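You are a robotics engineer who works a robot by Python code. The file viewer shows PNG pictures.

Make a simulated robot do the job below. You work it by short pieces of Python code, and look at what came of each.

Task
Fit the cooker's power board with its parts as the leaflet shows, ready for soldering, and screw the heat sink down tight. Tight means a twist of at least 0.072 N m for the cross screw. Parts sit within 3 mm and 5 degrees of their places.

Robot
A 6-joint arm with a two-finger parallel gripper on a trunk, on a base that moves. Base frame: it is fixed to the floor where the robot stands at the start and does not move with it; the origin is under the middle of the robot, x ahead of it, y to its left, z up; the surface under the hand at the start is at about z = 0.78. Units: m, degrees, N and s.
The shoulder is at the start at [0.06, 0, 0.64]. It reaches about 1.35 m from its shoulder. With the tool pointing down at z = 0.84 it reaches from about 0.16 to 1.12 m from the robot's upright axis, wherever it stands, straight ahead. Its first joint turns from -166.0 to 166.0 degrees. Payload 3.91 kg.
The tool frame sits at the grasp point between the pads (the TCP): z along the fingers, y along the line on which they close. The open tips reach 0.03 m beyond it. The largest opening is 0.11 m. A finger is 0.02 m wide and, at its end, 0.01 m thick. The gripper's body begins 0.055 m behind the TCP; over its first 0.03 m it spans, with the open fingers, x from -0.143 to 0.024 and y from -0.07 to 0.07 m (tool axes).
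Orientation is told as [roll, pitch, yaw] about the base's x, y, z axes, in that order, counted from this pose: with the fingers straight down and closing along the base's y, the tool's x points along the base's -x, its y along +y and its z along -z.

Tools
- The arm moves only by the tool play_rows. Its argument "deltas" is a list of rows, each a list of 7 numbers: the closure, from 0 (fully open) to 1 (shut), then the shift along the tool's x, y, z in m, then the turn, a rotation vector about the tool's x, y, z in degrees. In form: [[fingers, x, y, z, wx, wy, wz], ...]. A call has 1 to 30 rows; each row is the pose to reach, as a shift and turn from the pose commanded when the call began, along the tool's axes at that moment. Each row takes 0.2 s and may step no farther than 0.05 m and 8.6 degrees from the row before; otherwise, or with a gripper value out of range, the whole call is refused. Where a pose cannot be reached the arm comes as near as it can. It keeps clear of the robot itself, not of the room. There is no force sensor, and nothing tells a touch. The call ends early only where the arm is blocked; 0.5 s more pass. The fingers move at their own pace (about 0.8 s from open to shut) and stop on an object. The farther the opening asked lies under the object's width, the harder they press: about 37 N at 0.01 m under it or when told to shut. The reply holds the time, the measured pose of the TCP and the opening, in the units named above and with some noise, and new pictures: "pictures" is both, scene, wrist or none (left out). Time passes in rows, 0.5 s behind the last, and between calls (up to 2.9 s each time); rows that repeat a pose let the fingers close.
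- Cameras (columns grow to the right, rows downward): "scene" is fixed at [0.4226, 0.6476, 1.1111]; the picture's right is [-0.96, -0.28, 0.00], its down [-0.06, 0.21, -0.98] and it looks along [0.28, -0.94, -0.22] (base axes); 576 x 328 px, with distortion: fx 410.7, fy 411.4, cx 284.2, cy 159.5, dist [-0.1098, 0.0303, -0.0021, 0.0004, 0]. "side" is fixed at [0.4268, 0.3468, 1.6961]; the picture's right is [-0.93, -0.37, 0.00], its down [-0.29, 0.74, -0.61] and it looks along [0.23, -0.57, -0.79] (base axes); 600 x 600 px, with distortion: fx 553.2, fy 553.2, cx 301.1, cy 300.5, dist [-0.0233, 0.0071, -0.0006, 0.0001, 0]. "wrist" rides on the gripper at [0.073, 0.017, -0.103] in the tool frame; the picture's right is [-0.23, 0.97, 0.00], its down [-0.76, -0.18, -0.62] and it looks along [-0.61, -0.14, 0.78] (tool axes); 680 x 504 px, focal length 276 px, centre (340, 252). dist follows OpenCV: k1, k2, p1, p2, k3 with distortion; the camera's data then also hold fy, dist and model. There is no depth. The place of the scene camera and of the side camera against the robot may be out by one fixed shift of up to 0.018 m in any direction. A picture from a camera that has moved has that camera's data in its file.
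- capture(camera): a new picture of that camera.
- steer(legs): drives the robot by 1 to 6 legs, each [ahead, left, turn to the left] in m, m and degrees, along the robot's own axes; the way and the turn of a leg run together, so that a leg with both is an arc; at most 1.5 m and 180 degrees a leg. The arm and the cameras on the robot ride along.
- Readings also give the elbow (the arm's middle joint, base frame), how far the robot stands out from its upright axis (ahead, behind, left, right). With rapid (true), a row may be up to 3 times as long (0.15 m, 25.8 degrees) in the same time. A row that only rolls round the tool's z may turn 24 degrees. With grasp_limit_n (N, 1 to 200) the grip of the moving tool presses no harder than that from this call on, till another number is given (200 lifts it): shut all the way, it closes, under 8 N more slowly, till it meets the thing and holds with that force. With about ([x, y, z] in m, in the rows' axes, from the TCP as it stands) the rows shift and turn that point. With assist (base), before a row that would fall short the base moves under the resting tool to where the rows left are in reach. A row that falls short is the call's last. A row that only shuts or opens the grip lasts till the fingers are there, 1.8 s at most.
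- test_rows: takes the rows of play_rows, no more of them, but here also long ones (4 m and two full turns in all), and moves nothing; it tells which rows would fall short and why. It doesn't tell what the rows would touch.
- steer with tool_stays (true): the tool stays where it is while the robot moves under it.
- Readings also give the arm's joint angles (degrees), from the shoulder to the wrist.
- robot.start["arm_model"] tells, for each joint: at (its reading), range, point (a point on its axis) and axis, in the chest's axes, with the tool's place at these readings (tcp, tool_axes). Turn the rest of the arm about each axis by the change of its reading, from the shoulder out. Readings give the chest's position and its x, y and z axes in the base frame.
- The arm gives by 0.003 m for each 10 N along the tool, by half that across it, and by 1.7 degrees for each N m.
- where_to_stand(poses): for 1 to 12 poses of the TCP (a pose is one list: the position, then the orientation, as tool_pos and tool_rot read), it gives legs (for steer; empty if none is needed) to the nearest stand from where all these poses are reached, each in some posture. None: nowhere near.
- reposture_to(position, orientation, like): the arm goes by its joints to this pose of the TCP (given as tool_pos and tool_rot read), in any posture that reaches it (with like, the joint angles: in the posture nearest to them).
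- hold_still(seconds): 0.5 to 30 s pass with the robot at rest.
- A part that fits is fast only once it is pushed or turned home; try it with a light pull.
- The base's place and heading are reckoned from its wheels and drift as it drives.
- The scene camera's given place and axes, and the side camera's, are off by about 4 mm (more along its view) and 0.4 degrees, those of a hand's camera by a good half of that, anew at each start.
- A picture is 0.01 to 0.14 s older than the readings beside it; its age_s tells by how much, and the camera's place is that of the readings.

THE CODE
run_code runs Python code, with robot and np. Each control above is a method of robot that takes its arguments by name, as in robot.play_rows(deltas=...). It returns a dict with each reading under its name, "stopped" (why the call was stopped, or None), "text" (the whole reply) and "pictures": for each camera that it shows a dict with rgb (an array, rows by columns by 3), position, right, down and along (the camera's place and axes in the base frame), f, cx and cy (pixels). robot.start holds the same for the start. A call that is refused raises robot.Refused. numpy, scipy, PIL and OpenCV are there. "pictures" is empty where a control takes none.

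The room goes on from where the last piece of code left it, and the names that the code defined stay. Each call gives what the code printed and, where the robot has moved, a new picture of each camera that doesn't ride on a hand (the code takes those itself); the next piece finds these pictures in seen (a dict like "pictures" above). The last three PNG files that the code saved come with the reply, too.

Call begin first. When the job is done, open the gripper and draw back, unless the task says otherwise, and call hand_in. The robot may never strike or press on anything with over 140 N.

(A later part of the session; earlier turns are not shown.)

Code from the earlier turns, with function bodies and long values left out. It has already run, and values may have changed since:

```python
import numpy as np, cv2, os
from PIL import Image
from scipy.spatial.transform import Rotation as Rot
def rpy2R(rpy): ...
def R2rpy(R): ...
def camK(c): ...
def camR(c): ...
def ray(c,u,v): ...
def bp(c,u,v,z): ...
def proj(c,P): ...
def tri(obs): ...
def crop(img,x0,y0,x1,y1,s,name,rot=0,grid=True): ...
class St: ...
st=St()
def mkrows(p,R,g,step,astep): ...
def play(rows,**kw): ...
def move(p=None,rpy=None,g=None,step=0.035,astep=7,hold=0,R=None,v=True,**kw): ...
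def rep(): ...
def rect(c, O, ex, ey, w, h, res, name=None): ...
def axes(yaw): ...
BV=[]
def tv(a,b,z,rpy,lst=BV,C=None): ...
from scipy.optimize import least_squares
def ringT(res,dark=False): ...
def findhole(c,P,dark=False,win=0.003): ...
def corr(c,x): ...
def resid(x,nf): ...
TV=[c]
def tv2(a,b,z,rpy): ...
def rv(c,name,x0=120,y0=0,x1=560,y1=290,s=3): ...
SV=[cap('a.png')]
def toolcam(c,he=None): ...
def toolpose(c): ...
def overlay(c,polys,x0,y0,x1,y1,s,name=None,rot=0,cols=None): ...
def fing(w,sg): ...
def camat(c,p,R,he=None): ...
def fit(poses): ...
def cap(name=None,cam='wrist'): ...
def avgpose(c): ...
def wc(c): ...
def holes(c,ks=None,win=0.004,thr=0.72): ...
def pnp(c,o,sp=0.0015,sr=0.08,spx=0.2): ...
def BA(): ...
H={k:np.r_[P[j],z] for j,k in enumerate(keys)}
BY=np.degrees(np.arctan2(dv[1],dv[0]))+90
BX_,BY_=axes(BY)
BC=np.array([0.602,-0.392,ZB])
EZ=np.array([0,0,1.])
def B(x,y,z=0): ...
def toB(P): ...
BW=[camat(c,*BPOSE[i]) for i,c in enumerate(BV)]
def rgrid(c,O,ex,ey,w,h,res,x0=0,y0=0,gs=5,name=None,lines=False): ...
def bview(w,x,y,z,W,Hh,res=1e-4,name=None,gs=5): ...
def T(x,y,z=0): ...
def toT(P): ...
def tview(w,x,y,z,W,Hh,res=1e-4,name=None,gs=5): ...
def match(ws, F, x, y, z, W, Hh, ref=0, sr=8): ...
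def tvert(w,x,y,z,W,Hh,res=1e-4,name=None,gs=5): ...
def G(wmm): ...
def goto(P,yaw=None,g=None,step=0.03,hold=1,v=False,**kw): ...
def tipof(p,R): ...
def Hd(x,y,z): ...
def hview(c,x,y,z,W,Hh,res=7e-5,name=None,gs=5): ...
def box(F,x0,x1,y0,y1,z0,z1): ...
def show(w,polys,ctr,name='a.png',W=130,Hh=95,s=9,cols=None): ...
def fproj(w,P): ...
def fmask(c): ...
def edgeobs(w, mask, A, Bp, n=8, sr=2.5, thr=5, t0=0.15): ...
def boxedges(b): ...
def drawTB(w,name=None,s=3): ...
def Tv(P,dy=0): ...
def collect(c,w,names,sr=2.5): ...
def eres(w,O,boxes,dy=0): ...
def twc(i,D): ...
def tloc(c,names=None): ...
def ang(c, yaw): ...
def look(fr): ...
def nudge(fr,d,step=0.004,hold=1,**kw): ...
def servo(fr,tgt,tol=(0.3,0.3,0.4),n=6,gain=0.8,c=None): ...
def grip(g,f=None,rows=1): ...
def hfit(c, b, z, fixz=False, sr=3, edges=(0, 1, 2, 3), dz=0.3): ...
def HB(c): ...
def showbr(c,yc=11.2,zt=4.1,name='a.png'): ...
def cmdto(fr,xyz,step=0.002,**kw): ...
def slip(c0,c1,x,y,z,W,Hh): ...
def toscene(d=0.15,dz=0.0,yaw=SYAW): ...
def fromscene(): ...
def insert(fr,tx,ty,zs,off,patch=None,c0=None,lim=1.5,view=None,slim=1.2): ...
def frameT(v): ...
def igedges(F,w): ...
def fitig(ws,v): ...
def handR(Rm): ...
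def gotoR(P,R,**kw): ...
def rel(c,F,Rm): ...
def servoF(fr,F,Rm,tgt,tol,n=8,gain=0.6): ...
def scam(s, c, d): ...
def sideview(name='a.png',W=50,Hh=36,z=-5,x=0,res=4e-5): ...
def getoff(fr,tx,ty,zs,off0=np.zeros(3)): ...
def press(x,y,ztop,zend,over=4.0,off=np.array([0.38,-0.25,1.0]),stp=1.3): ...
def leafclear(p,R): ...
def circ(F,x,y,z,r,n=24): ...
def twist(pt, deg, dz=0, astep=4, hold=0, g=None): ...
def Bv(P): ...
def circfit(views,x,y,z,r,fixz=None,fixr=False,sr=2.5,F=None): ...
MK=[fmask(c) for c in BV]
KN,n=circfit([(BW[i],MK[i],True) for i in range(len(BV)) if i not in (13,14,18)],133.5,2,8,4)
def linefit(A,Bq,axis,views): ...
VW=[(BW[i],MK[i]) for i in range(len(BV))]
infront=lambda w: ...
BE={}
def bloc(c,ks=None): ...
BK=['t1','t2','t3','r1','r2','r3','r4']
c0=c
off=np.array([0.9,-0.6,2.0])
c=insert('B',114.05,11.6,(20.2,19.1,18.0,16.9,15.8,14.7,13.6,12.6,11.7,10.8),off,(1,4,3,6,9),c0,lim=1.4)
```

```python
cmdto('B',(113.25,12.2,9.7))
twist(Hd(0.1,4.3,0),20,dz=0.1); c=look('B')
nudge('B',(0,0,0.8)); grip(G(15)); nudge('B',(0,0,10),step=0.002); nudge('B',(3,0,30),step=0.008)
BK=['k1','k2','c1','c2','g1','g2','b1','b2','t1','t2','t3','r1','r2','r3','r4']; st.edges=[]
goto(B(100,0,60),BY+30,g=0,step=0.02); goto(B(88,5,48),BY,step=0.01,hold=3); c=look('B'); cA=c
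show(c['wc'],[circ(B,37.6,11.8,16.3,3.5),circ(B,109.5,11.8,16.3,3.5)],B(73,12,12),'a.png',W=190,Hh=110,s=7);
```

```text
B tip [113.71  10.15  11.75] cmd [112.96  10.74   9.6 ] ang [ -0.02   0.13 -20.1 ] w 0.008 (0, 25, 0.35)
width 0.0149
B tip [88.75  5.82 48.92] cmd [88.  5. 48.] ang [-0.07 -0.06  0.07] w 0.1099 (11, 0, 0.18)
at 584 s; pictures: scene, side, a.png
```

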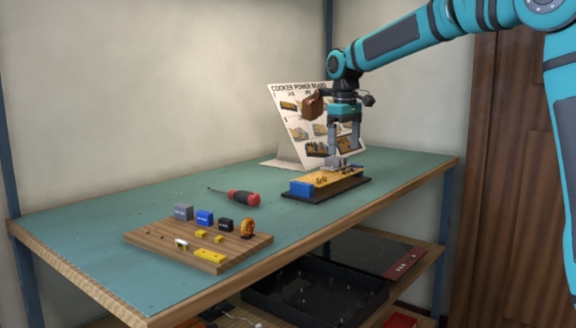

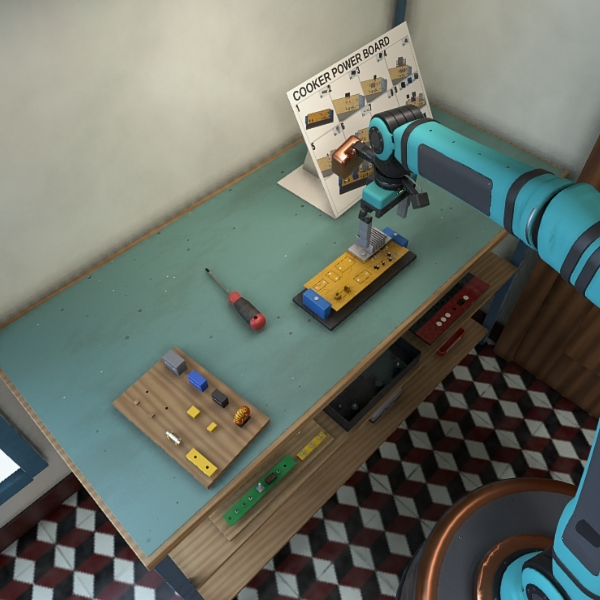

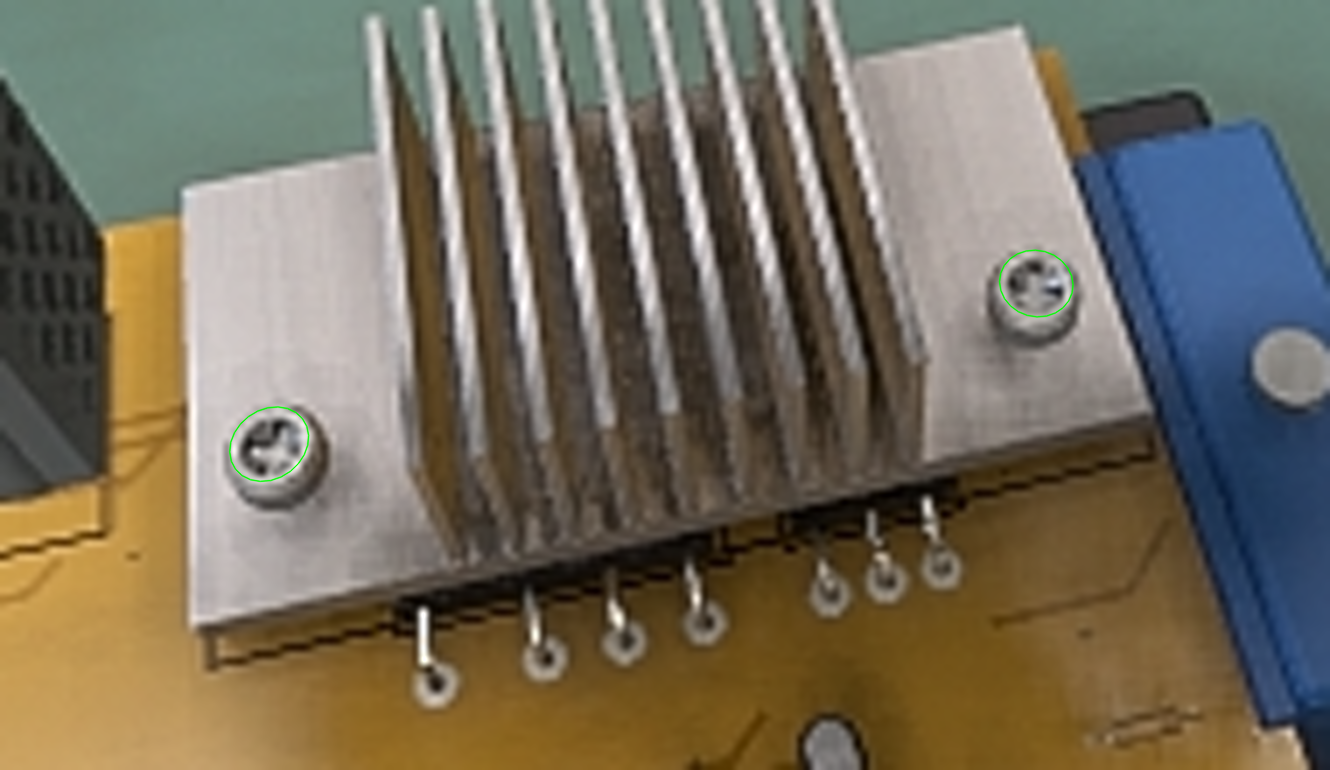

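```python
SW=[wc(c) for c in SV]
print(bp(SW[0],550,136,0.781),bp(SW[0],288,181,0.795))
sd=seen['side']
for uv in [(160,563),(330,395),(560,180)]: print(bp(sd,*uv,0.795))
A=bp(SW[0],288,181,0.795); Bq=bp(SW[0],550,136,0.782); DX=(Bq-A)*[1,1,0]; DX/=np.linalg.norm(DX); DY=np.cross(EZ,DX); DO=np.r_[A[:2],0.779]
print(np.degrees(np.arctan2(DX[1],DX[0])))
def Dv(x,y,z=0): return DO+(x*DX+y*DY+z*EZ)*1e-3
def toD(P): return np.array([(P-DO)@DX,(P-DO)@DY,(P-DO)@EZ])*1e3
Image.fromarray(np.vstack([rgrid(w,Dv(90,0,12),DX,DY,0.22,0.05,1.5e-4,90,0,10) for w in SW])).save('a.png')
rgrid(wc(TV[6]),Dv(60,0,15),DX,EZ,0.2,0.06,1.5e-4,60,15,10,'b.png')
w=wc(TV[0]); print([np.round(bp(w,*uv,0.779),3) for uv in [(0,124),(300,63),(600,1)]])
```

```text
[ 0.912  -0.3139  0.781 ] [ 0.7323 -0.2092  0.795 ]
[0.697  0.2454 0.795 ]
[ 0.555  -0.1177  0.795 ]
[ 0.225  -0.8909  0.795 ]
-30.117635691650122
[array([ 0.518, -0.235,  0.779]), array([0.634, 0.03 , 0.779]), array([0.725, 0.24 , 0.779])]
at 584 s; pictures: a.png, b.png
```

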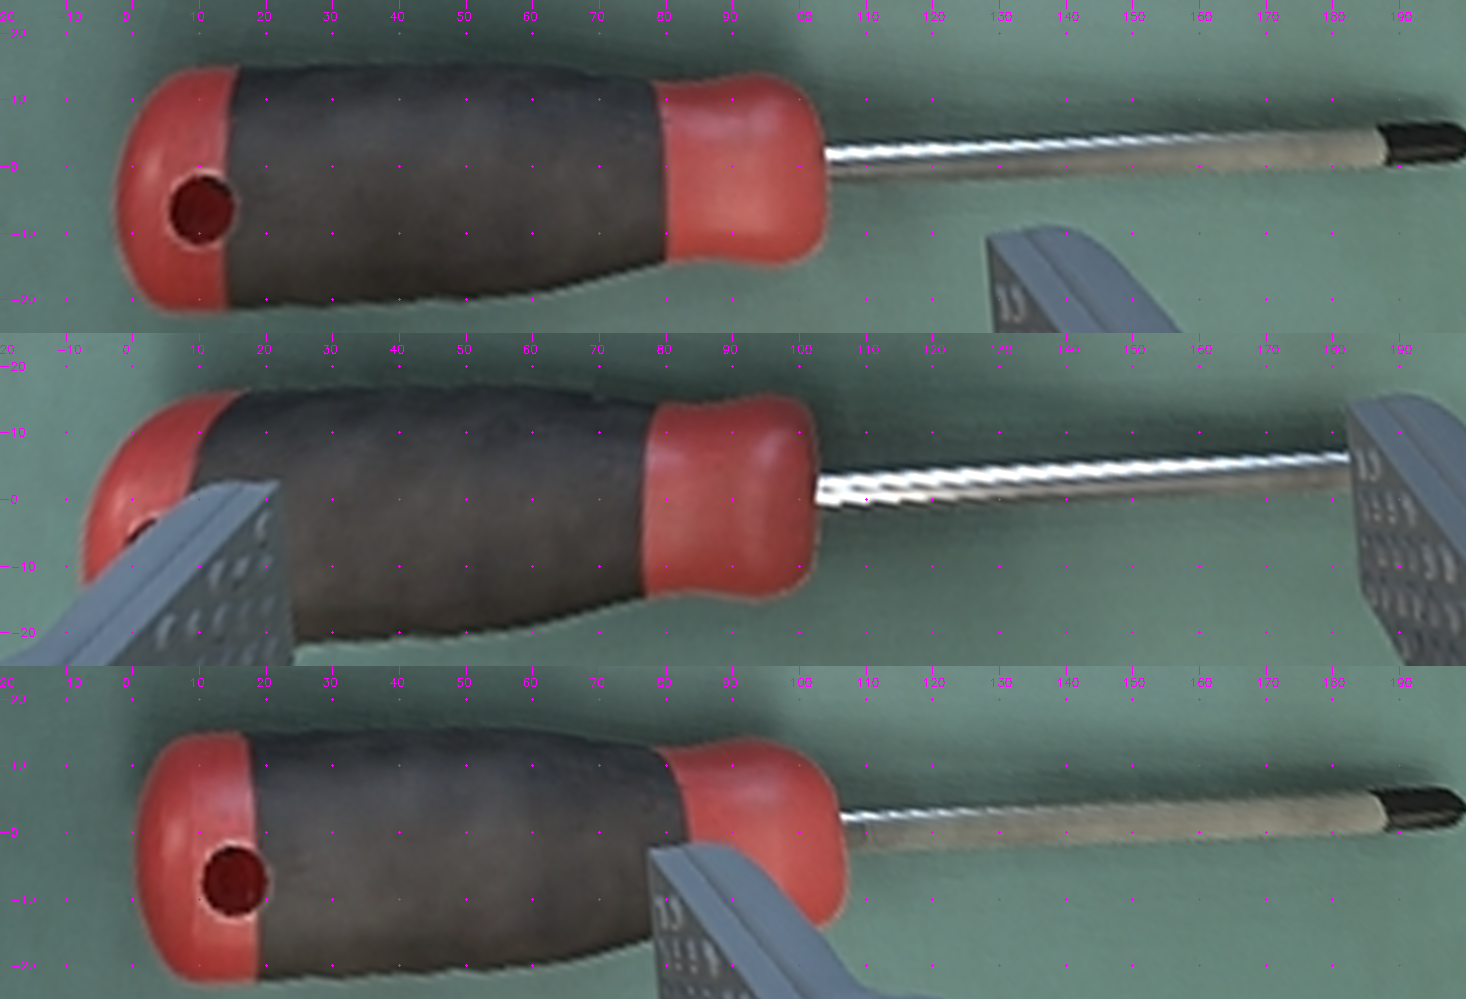

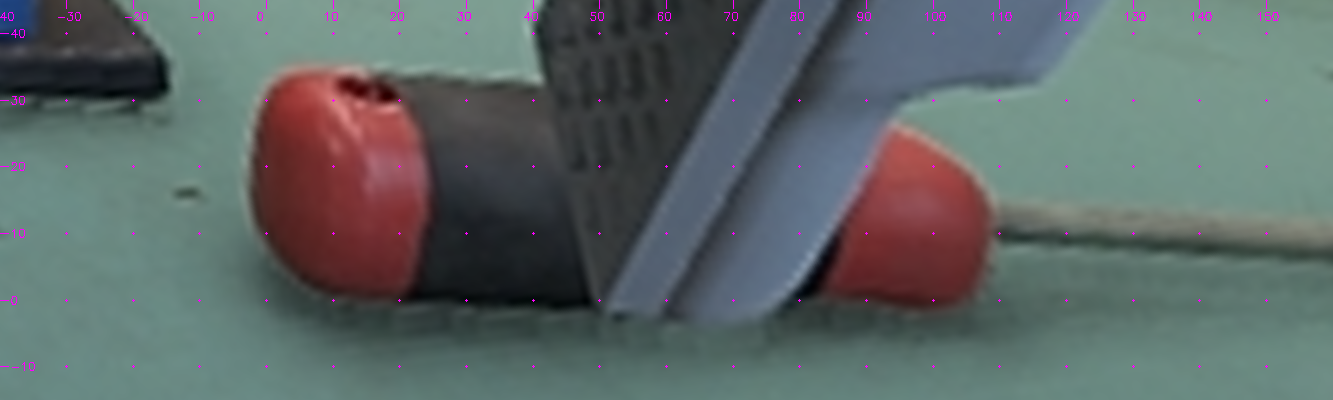

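```python
EN_=np.array([0.917,-0.4,0]); EN_/=np.linalg.norm(EN_); ES_=np.cross(EZ,EN_); EYAW=np.degrees(np.arctan2(EN_[1],EN_[0]))
def E(n,s,z): return n*EN_+s*ES_+z*EZ
goto(B(60,0,110)); goto(Dv(70,-15,110),-29,step=0.03,hold=2); cd1=cap()
goto(Dv(150,-15,90),-29,step=0.02,hold=2); cd2=cap()
goto(Dv(80,-60,100),-29,step=0.02,hold=2); cd3=cap()
Image.fromarray(np.vstack([rgrid(wc(x),Dv(100,0,z),DX,DY,0.23,0.05,1.5e-4,100,0,10) for x,z in ((cd1,16),(cd2,12),(cd3,16))])).save('a.png')
def testpose(p,R):
    dp,rv,n=mkrows(p,R,0,0.3,40); r=robot.test_rows(deltas=[[st.g,*map(float,dp*i/n),*map(float,rv*i/n)] for i in range(1,n+1)]); print(r['text'])
testpose(E(0.603,0.105,0.795),rpy2R([0,-88,EYAW])); testpose(E(0.53,0.105,0.80),rpy2R([0,-88,EYAW]))
```

```text
would fall short: row 2, 3 (row 2: the arm can't take that pose from this posture; short by 0.017 m and 6.0 degrees; no clear posture reaches the last pose from here; it does with the base -0.071 m ahead and 0.071 to the left; it does with the tool turned by [4.0, 10.0, -11.0] degrees about the base axes; with assist the robot looks for a place from which the rows are in reach)
would fall short: row 3 (row 3: joint 3 at its end (1 is at the shoulder); short by 0.058 m and 16.0 degrees; no clear posture reaches the last pose from here; it does with the base -0.1 m ahead and 0.0 to the left; with assist the robot looks for a place from which the rows are in reach)
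at 592 s; pictures: scene, side, a.png
```

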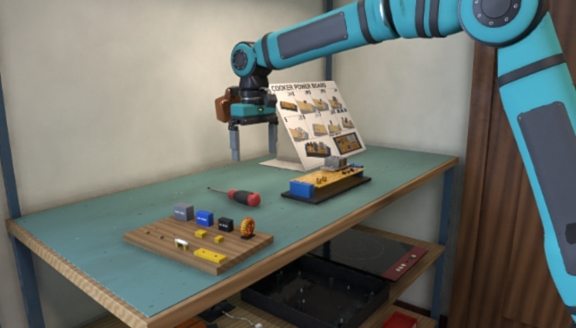

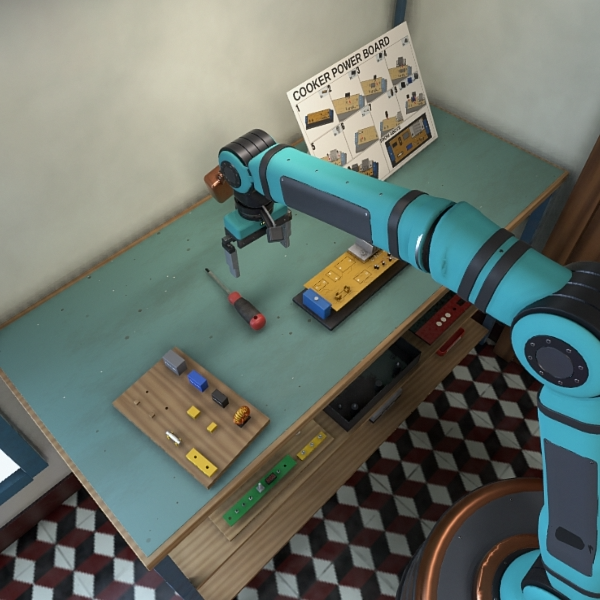

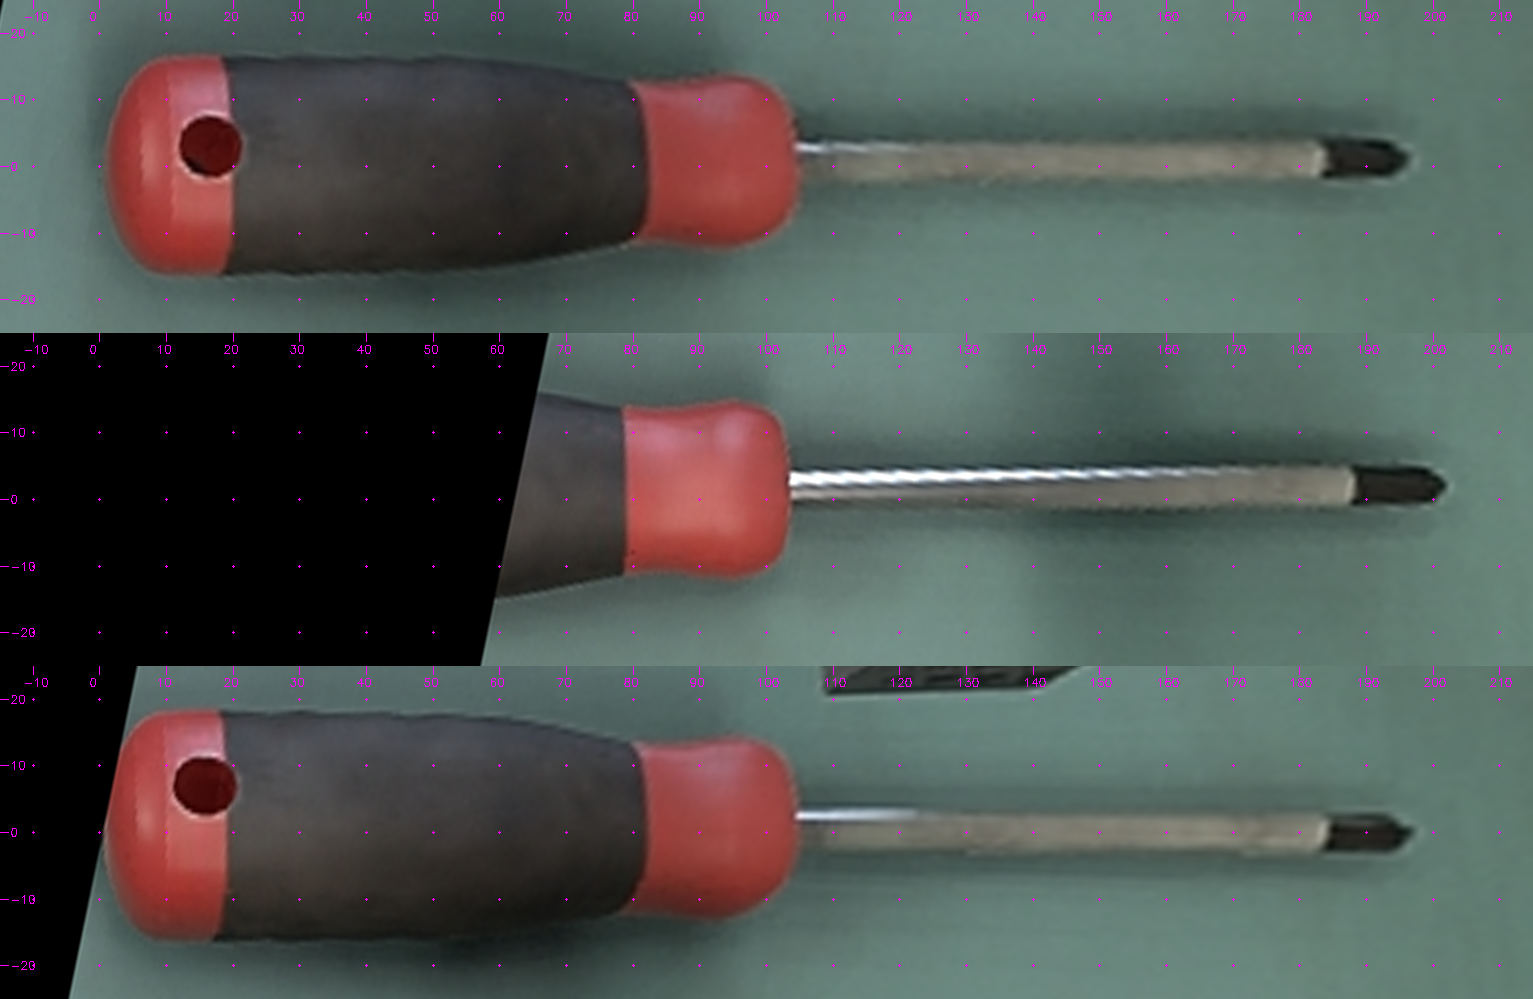

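```python
for s_ in (-0.37,-0.42):
    for n_ in (0.603,0.53):
        print(s_,n_); testpose(E(n_,s_,0.797),rpy2R([0,-88,EYAW]))
goto(E(0.66,-0.15,0.97),EYAW,step=0.03); goto(E(0.63,-0.40,0.90),EYAW,step=0.03,hold=2); ce=cap('a.png'); rep()
```

```text
-0.37 0.603
every row is in reach
-0.37 0.53
every row is in reach
-0.42 0.603
every row is in reach
-0.42 0.53
every row is in reach
t 597.1 pos [0.4162, -0.6185, 0.9328] rot [0.0, 0.1, -23.5] w 0.1099 err mm [-1.3  0.   2.8] deg [0.04 0.09 0.07] j [60.1, 11.6, 0.0, 90.7, 0.0, 77.5, -36.5]
at 597 s; pictures: scene, side, a.png
```

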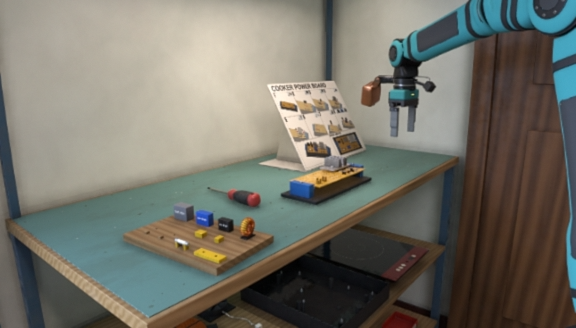

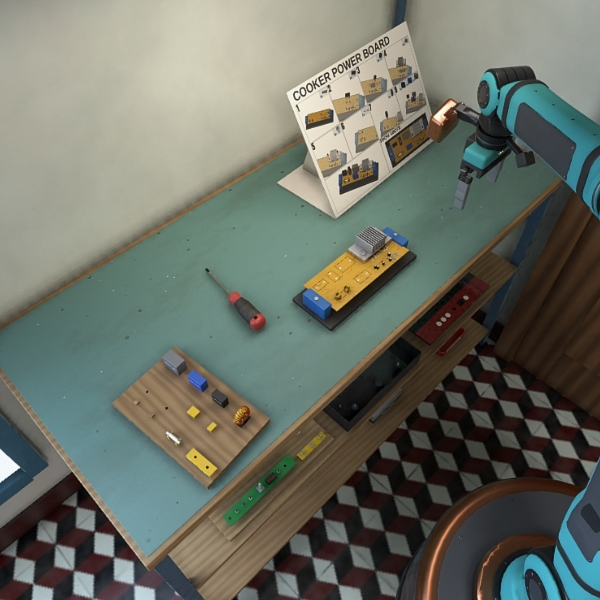

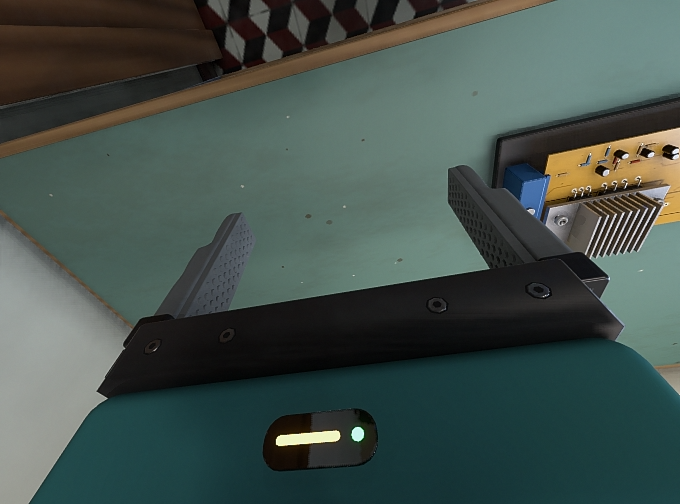

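```python
goto(E(0.60,-0.33,0.88),EYAW,step=0.02,hold=2); ce2=cap()
def Ef(x,y,z=0): return E(0.6+y*1e-3,-0.4-x*1e-3,0.779+z*1e-3)
wE=[wc(ce),wc(ce2)]
for uv in [(307.5,216),(329.5,222)]:
    P=bp(wE[0],*uv,0.779); x,y=-(P@ES_+0.4)*1e3,(P@EN_-0.6)*1e3
    o=match(wE,Ef,x,y,0,10,10); print(len(o),tri(o)[0] if len(o)>1 else None)
Image.fromarray(np.vstack([rgrid(w,Ef(-20,-15,0),-ES_,EN_,0.2,0.07,2e-4,-20,-15,10) for w in wE])).save('a.png')
goto(E(0.66,-0.15,0.93),step=0.03); goto(Dv(50,0.3,100),-29.8,g=G(60),step=0.03); goto(Dv(50,0.3,45),step=0.01,hold=2); cd4=cap()
print(toD(tipof(*avgpose(cd4)))); rgrid(wc(cd4),Dv(60,0,15),DX,DY,0.14,0.08,1.2e-4,60,0,10,'b.png');
```

```text
2 [ 0.4595 -0.6963  0.777 ]
2 [ 0.4798 -0.6819  0.7768]
[50.0568 -0.3365 45.4337]
at 606 s; pictures: scene, side, a.png, b.png
```

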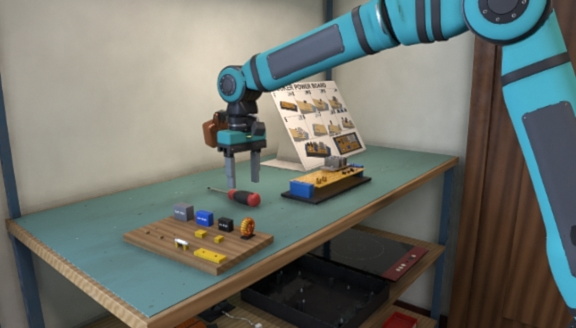

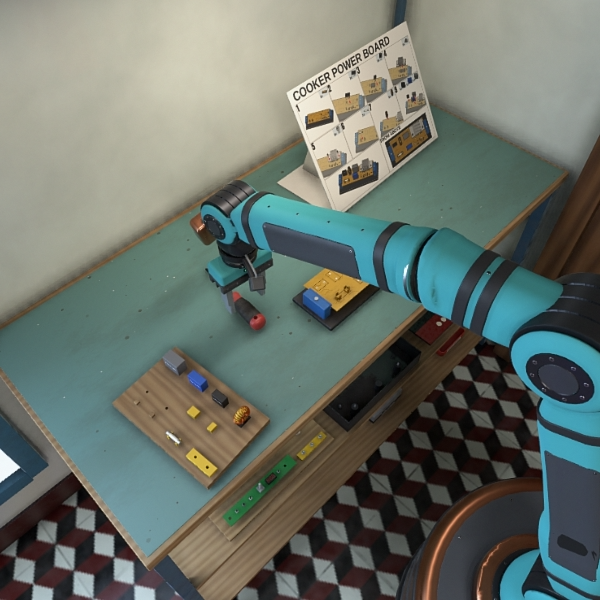

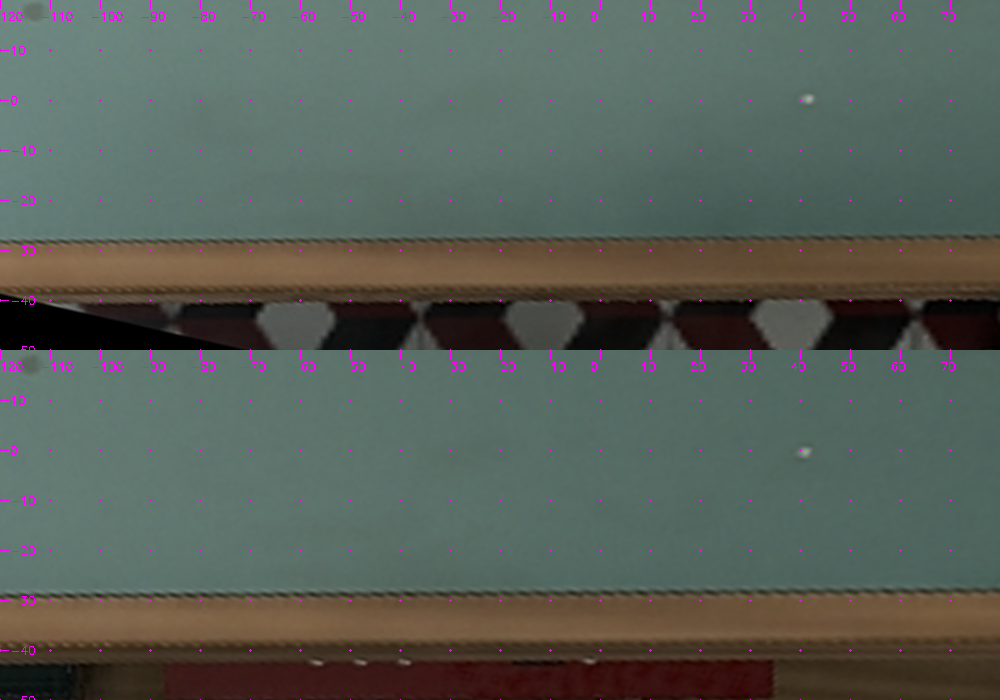

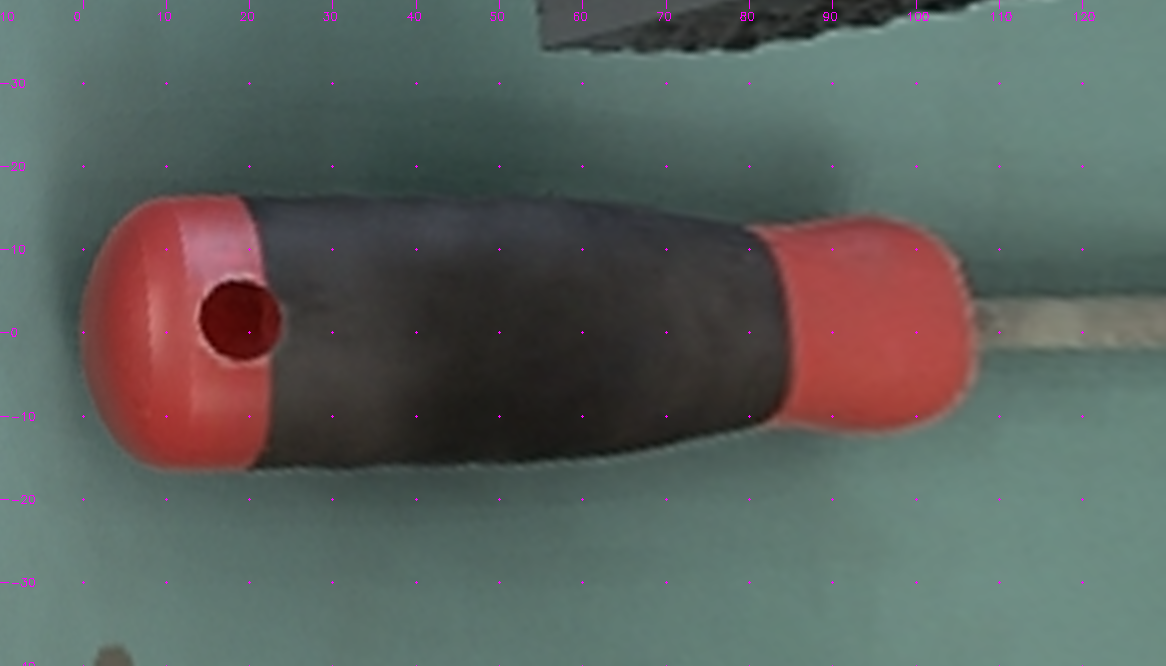

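```python
goto(Dv(50,0.9,20),-29.6,g=G(48),step=0.006); goto(Dv(50,0.9,4.5),step=0.004); c=cap(); print(toD(tipof(*avgpose(c))))
SDP0=(st.p.copy(),st.R.copy())
grip(1,30); c=cap(); cg=c; print(toD(tipof(*avgpose(c))))
move(st.p+EZ*0.01,step=0.003,v=False); move(st.p+EZ*0.04,step=0.01,hold=1,v=False); c=cap(); print(c['w'],slip(cg,c,0,-30,26,14,14))
Image.fromarray(np.hstack([x['rgb'][:330,170:510] for x in (cg,c)])).save('a.png')
goto(Dv(50,0.9,140),step=0.02); goto(E(0.628,-0.15,0.92),EYAW,step=0.025); goto(E(0.628,-0.39,0.92),step=0.025); goto(E(0.628,-0.39,0.81),step=0.012,hold=2); c=cap('b.png'); print(slip(cg,c,0,-30,26,14,14))
```

```text
[49.8285 -0.3951  6.0386]
width 0.0324
[49.5749 -0.3626  5.729 ]
0.0324 [0.02 0.08 0.96]
[0.08 0.23 0.81]
at 624 s; pictures: scene, side, a.png, b.png
```

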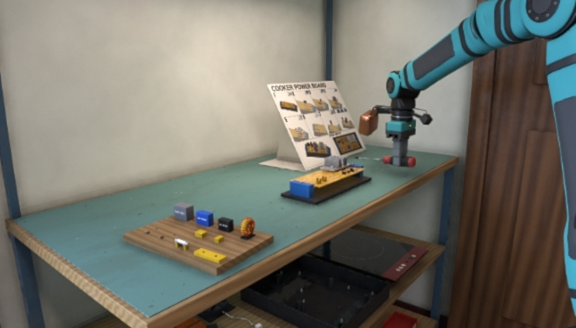

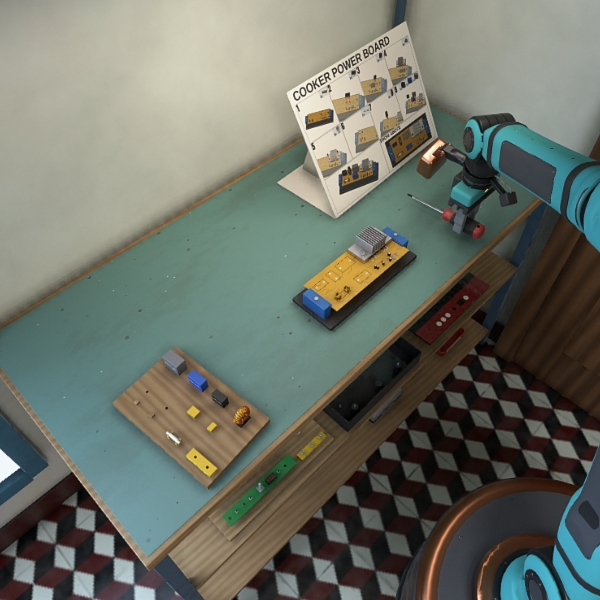

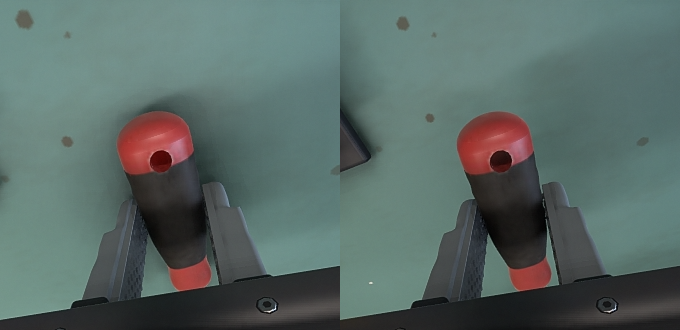

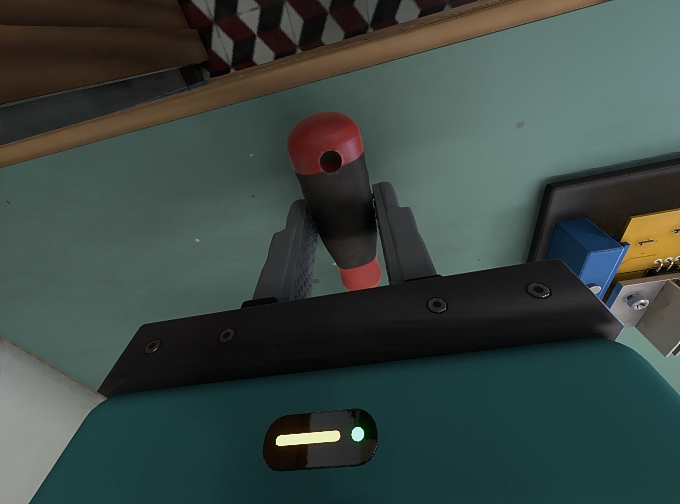

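```python
goto(E(0.628,-0.39,0.788),step=0.005); goto(E(0.628,-0.39,0.7828),step=0.002); c=cap(); print(tipof(*avgpose(c)),slip(cg,c,0,-30,26,14,14))
grip(G(40)); robot.hold_still(seconds=2); c=cap(); print(slip(cg,c,0,-30,26,14,14))
grip(G(56)); goto(E(0.628,-0.39,0.83),step=0.006); goto(E(0.655,-0.405,0.885),g=0,step=0.015,hold=3); cp1=cap()
goto(E(0.66,-0.33,0.885),step=0.02,hold=2); cp2=cap()
DO0,DX0,DY0=DO.copy(),DX.copy(),DY.copy()
DO=E(0.578,-0.39,0.779); DX=EN_.copy(); DY=ES_.copy()
Image.fromarray(np.vstack([rgrid(wc(x),Dv(90,0,15),DX,DY,0.23,0.05,1.5e-4,90,0,10) for x in (cp1,cp2)])).save('a.png')
```

```text
[ 0.4192 -0.6084  0.7844] [0.08 0.18 0.85]
width 0.0399
[-0.28  0.73  0.84]
width 0.0556
at 637 s; pictures: scene, side, a.png
```

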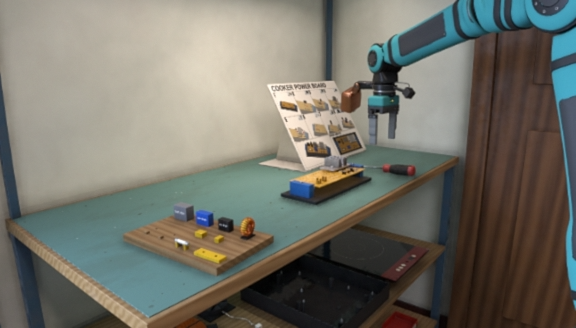

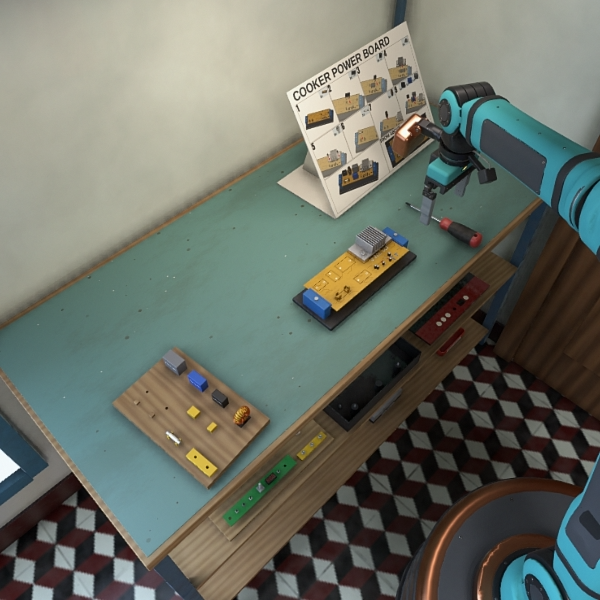

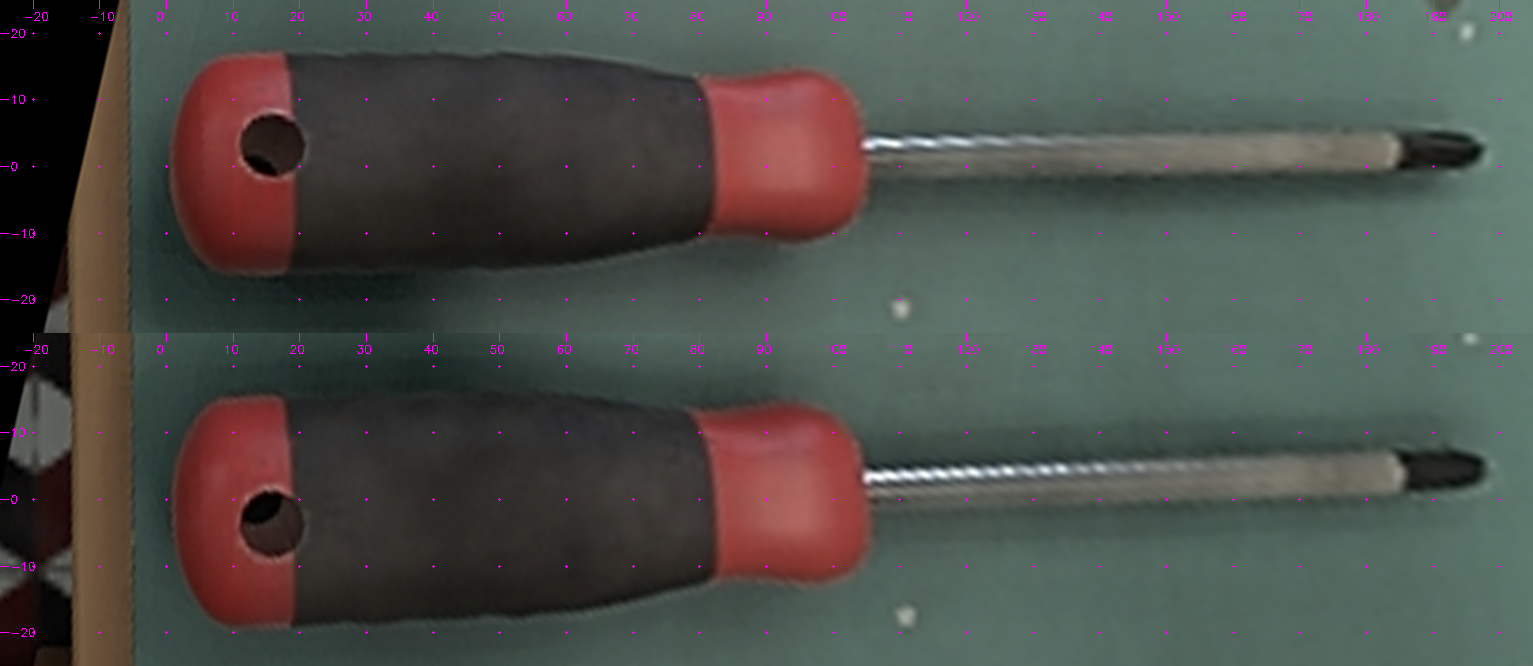

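```python
RS=rpy2R([0,-86,EYAW+0.67]); AX=RS[:,2]; AO=Dv(15,0.3,17.5)-AX*0.015
def SA(x): return AO+AX*x*1e-3
OFFW=np.array([-0.0004,-0.0003,0.001])
testpose(SA(-22)-AX*0.03,RS)
goto(E(0.60,-0.39,0.93),g=G(56),step=0.02)
gotoR(SA(-10)+EZ*0.14,RS,step=0.02,astep=5); rep()
gotoR(SA(-22)+EZ*0.06,RS,step=0.015); rep()
gotoR(SA(-22)-OFFW,RS,step=0.008,hold=2); c=cap('a.png'); rep()
p_,R_=avgpose(c); print(RS.T@(tipof(p_,R_)-AO)*1e3,Rot.from_matrix(RS.T@R_).as_rotvec(degrees=True))
crop(cap(cam='scene'),350,110,520,240,6,'b.png'); crop(cap(cam='side'),400,170,580,320,6,'c.png');
```

```text
every row is in reach
t 643.0 pos [0.3371, -0.574, 0.9422] rot [-1.3, -85.7, -22.0] w 0.0553 err mm [-0.1 -1.1  1.9] deg [ 0.03  0.31 -0.4 ] j [79.9, -2.2, 0.0, 127.1, 107.1, 60.6, -128.4]
t 644.7 pos [0.3281, -0.5689, 0.8637] rot [-0.7, -85.8, -22.5] w 0.0553 err mm [ 1.9 -0.6  2.5] deg [ 0.03  0.2  -0.3 ] j [80.9, 2.2, 0.0, 132.2, 111.0, 64.5, -138.2]
t 647.3 pos [0.3262, -0.5694, 0.8034] rot [-0.7, -85.8, -22.5] w 0.0553 err mm [-0.4 -1.4  3.2] deg [ 0.03  0.2  -0.3 ] j [81.1, 7.2, 0.0, 135.0, 113.9, 67.6, -145.9]
[ -0.8731  -0.3794 -21.7659] [ 0.1932  0.1416 -0.0249]
at 648 s; pictures: scene, side, a.png, b.png, c.png
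```

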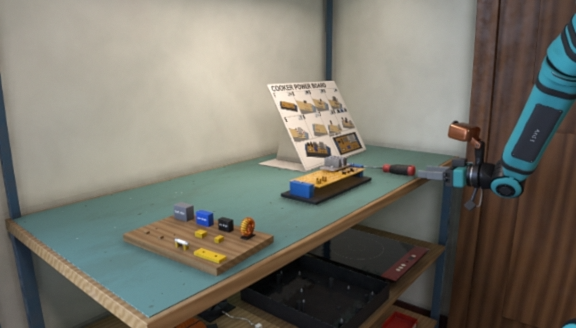

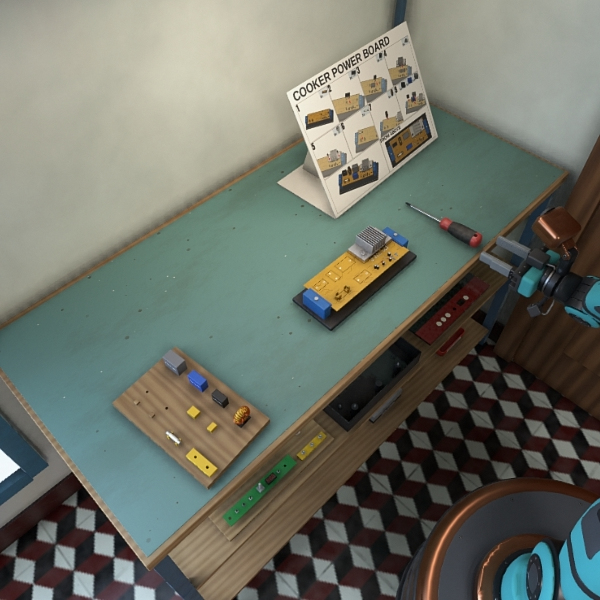

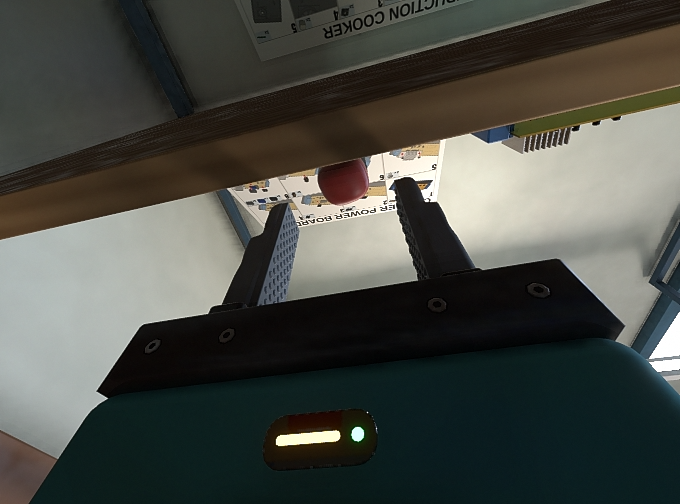

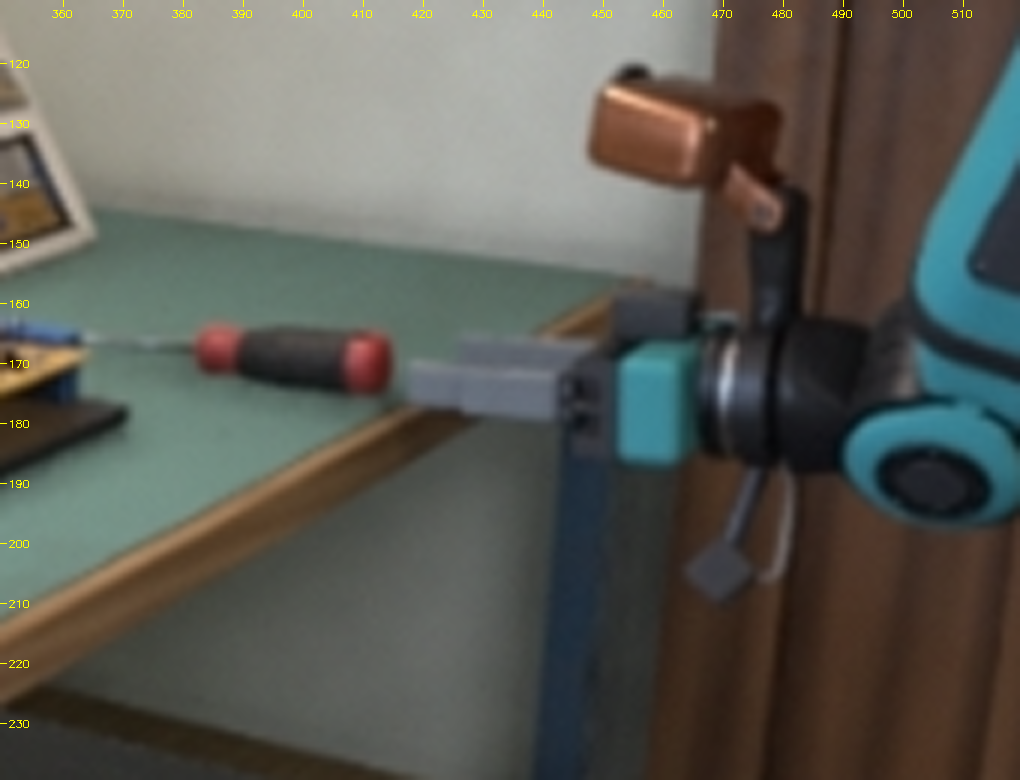

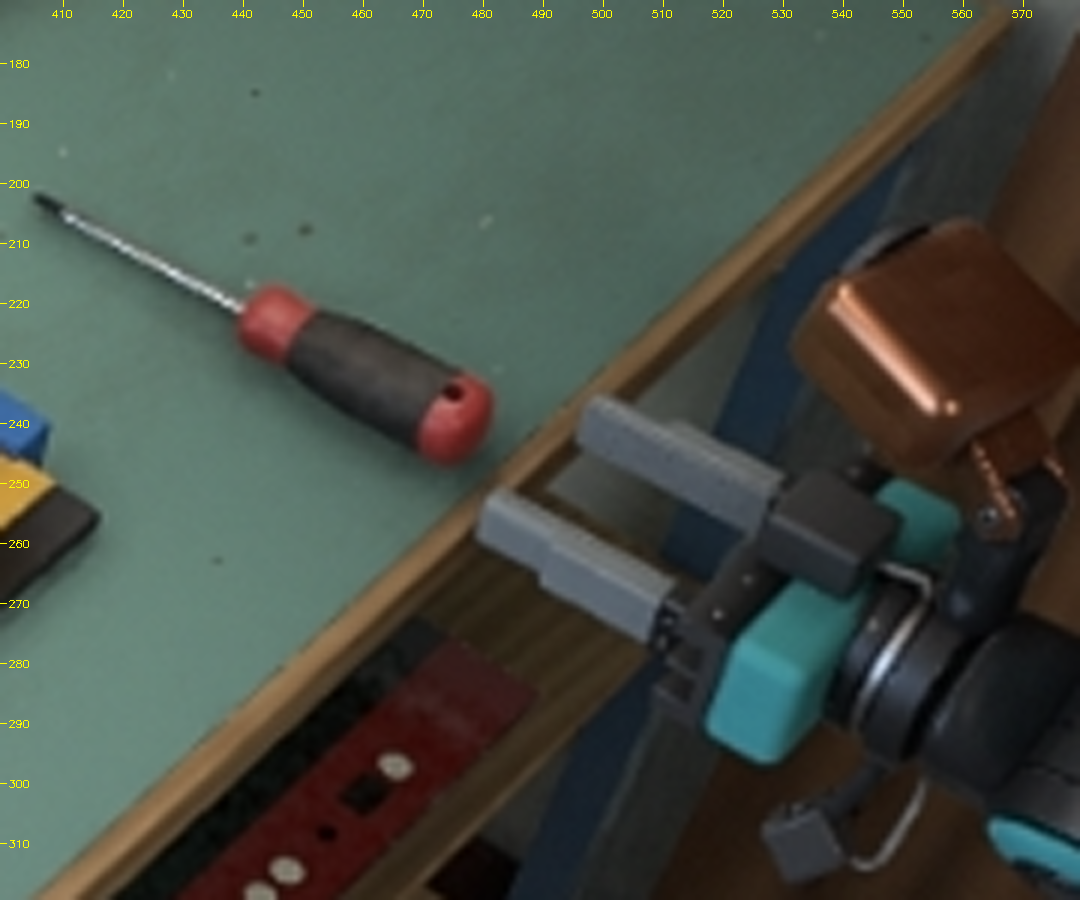

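```python
PROF=[(2,7),(4,11.5),(7,15),(11,16.3),(20,16.4),(50,16),(60,15.4),(70,13.6),(80,11.8),(95,12.8),(100,10.8),(104,3),(185,3),(194,2.6),(198,0.5)]
def sdmodel(O,R,prof=PROF): return [[O+R@np.array([r*np.cos(a),r*np.sin(a),x])*1e-3 for a in np.linspace(0,2*np.pi,33)] for x,r in prof]
a=show(wc(c),sdmodel(AO,RS,PROF[:5]),SA(5),None,W=110,Hh=90,s=7)
gotoR(SA(15)-OFFW,RS,step=0.006,hold=2); c=cap()
p_,R_=avgpose(c); print(RS.T@(tipof(p_,R_)-AO)*1e3,Rot.from_matrix(RS.T@R_).as_rotvec(degrees=True))
b=show(wc(c),sdmodel(AO,RS,PROF[:5]),SA(5),None,W=110,Hh=90,s=7)
Image.fromarray(np.hstack([a,b])).save('a.png')
```

```text
[ 0.3951  0.5524 15.029 ] [ 0.1945  0.1424 -0.0153]
at 651 s; pictures: scene, side, a.png
```

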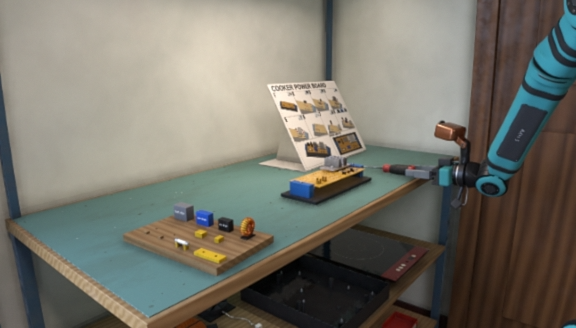

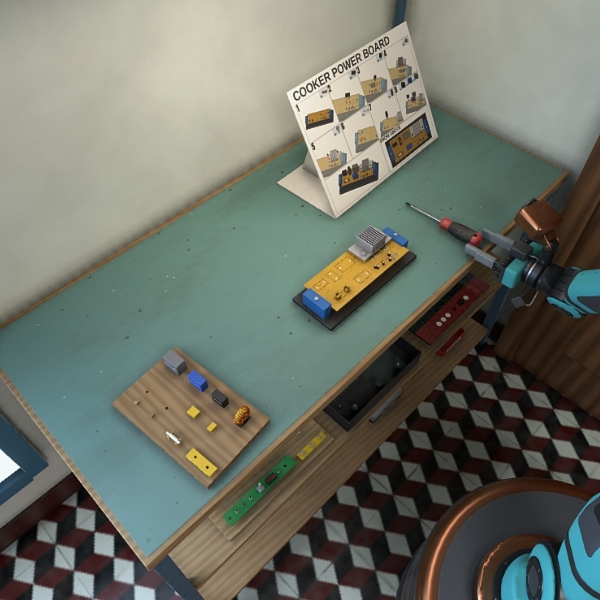

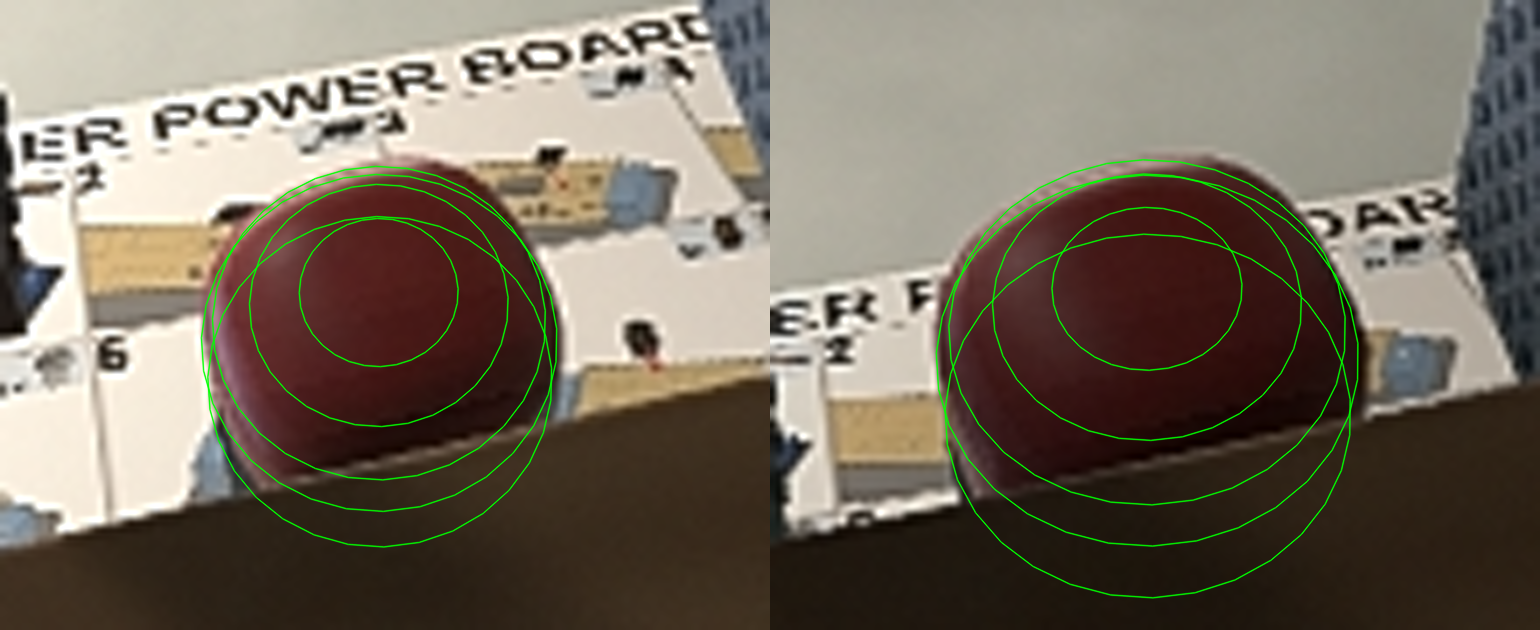

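```python
gotoR(SA(56)-OFFW+EZ*0.0003,RS,step=0.005,hold=2); c=cap()
p_,R_=avgpose(c); print(RS.T@(tipof(p_,R_)-AO)*1e3,Rot.from_matrix(RS.T@R_).as_rotvec(degrees=True))
SDP1=(st.p.copy(),st.R.copy())
grip(1,40); c=cap(); p_,R_=avgpose(c); print(RS.T@(tipof(p_,R_)-AO)*1e3,Rot.from_matrix(RS.T@R_).as_rotvec(degrees=True))
move(st.p+EZ*0.008-EN_*0.001,step=0.002,v=False); move(st.p+EZ*0.03-EN_*0.005,step=0.008,v=False); move(st.p+EZ*0.13,step=0.015,v=False,hold=2)
c=cap('a.png'); rep()
show(toolcam(c),sdmodel(np.array([0,0,0.03-0.056]),np.eye(3),PROF[5:]),np.array([0,0,0.05]),'b.png',W=120,Hh=140,s=7);
```

```text
[ 0.4907 -0.1104 55.3911] [ 0.1973  0.1799 -0.014 ]
width 0.0328
[ 0.4518 -0.0695 56.452 ] [ 0.0888 -0.0118  0.0428]
t 661.0 pos [0.391, -0.5979, 0.9659] rot [0.9, -86.0, -23.8] w 0.0328 err mm [-1.7 -2.   2.9] deg [ 0.06 -0.02 -0.01] j [74.6, 0.0, 0.0, 122.1, 109.2, 55.9, -126.7]
at 661 s; pictures: scene, side, a.png, b.png
```

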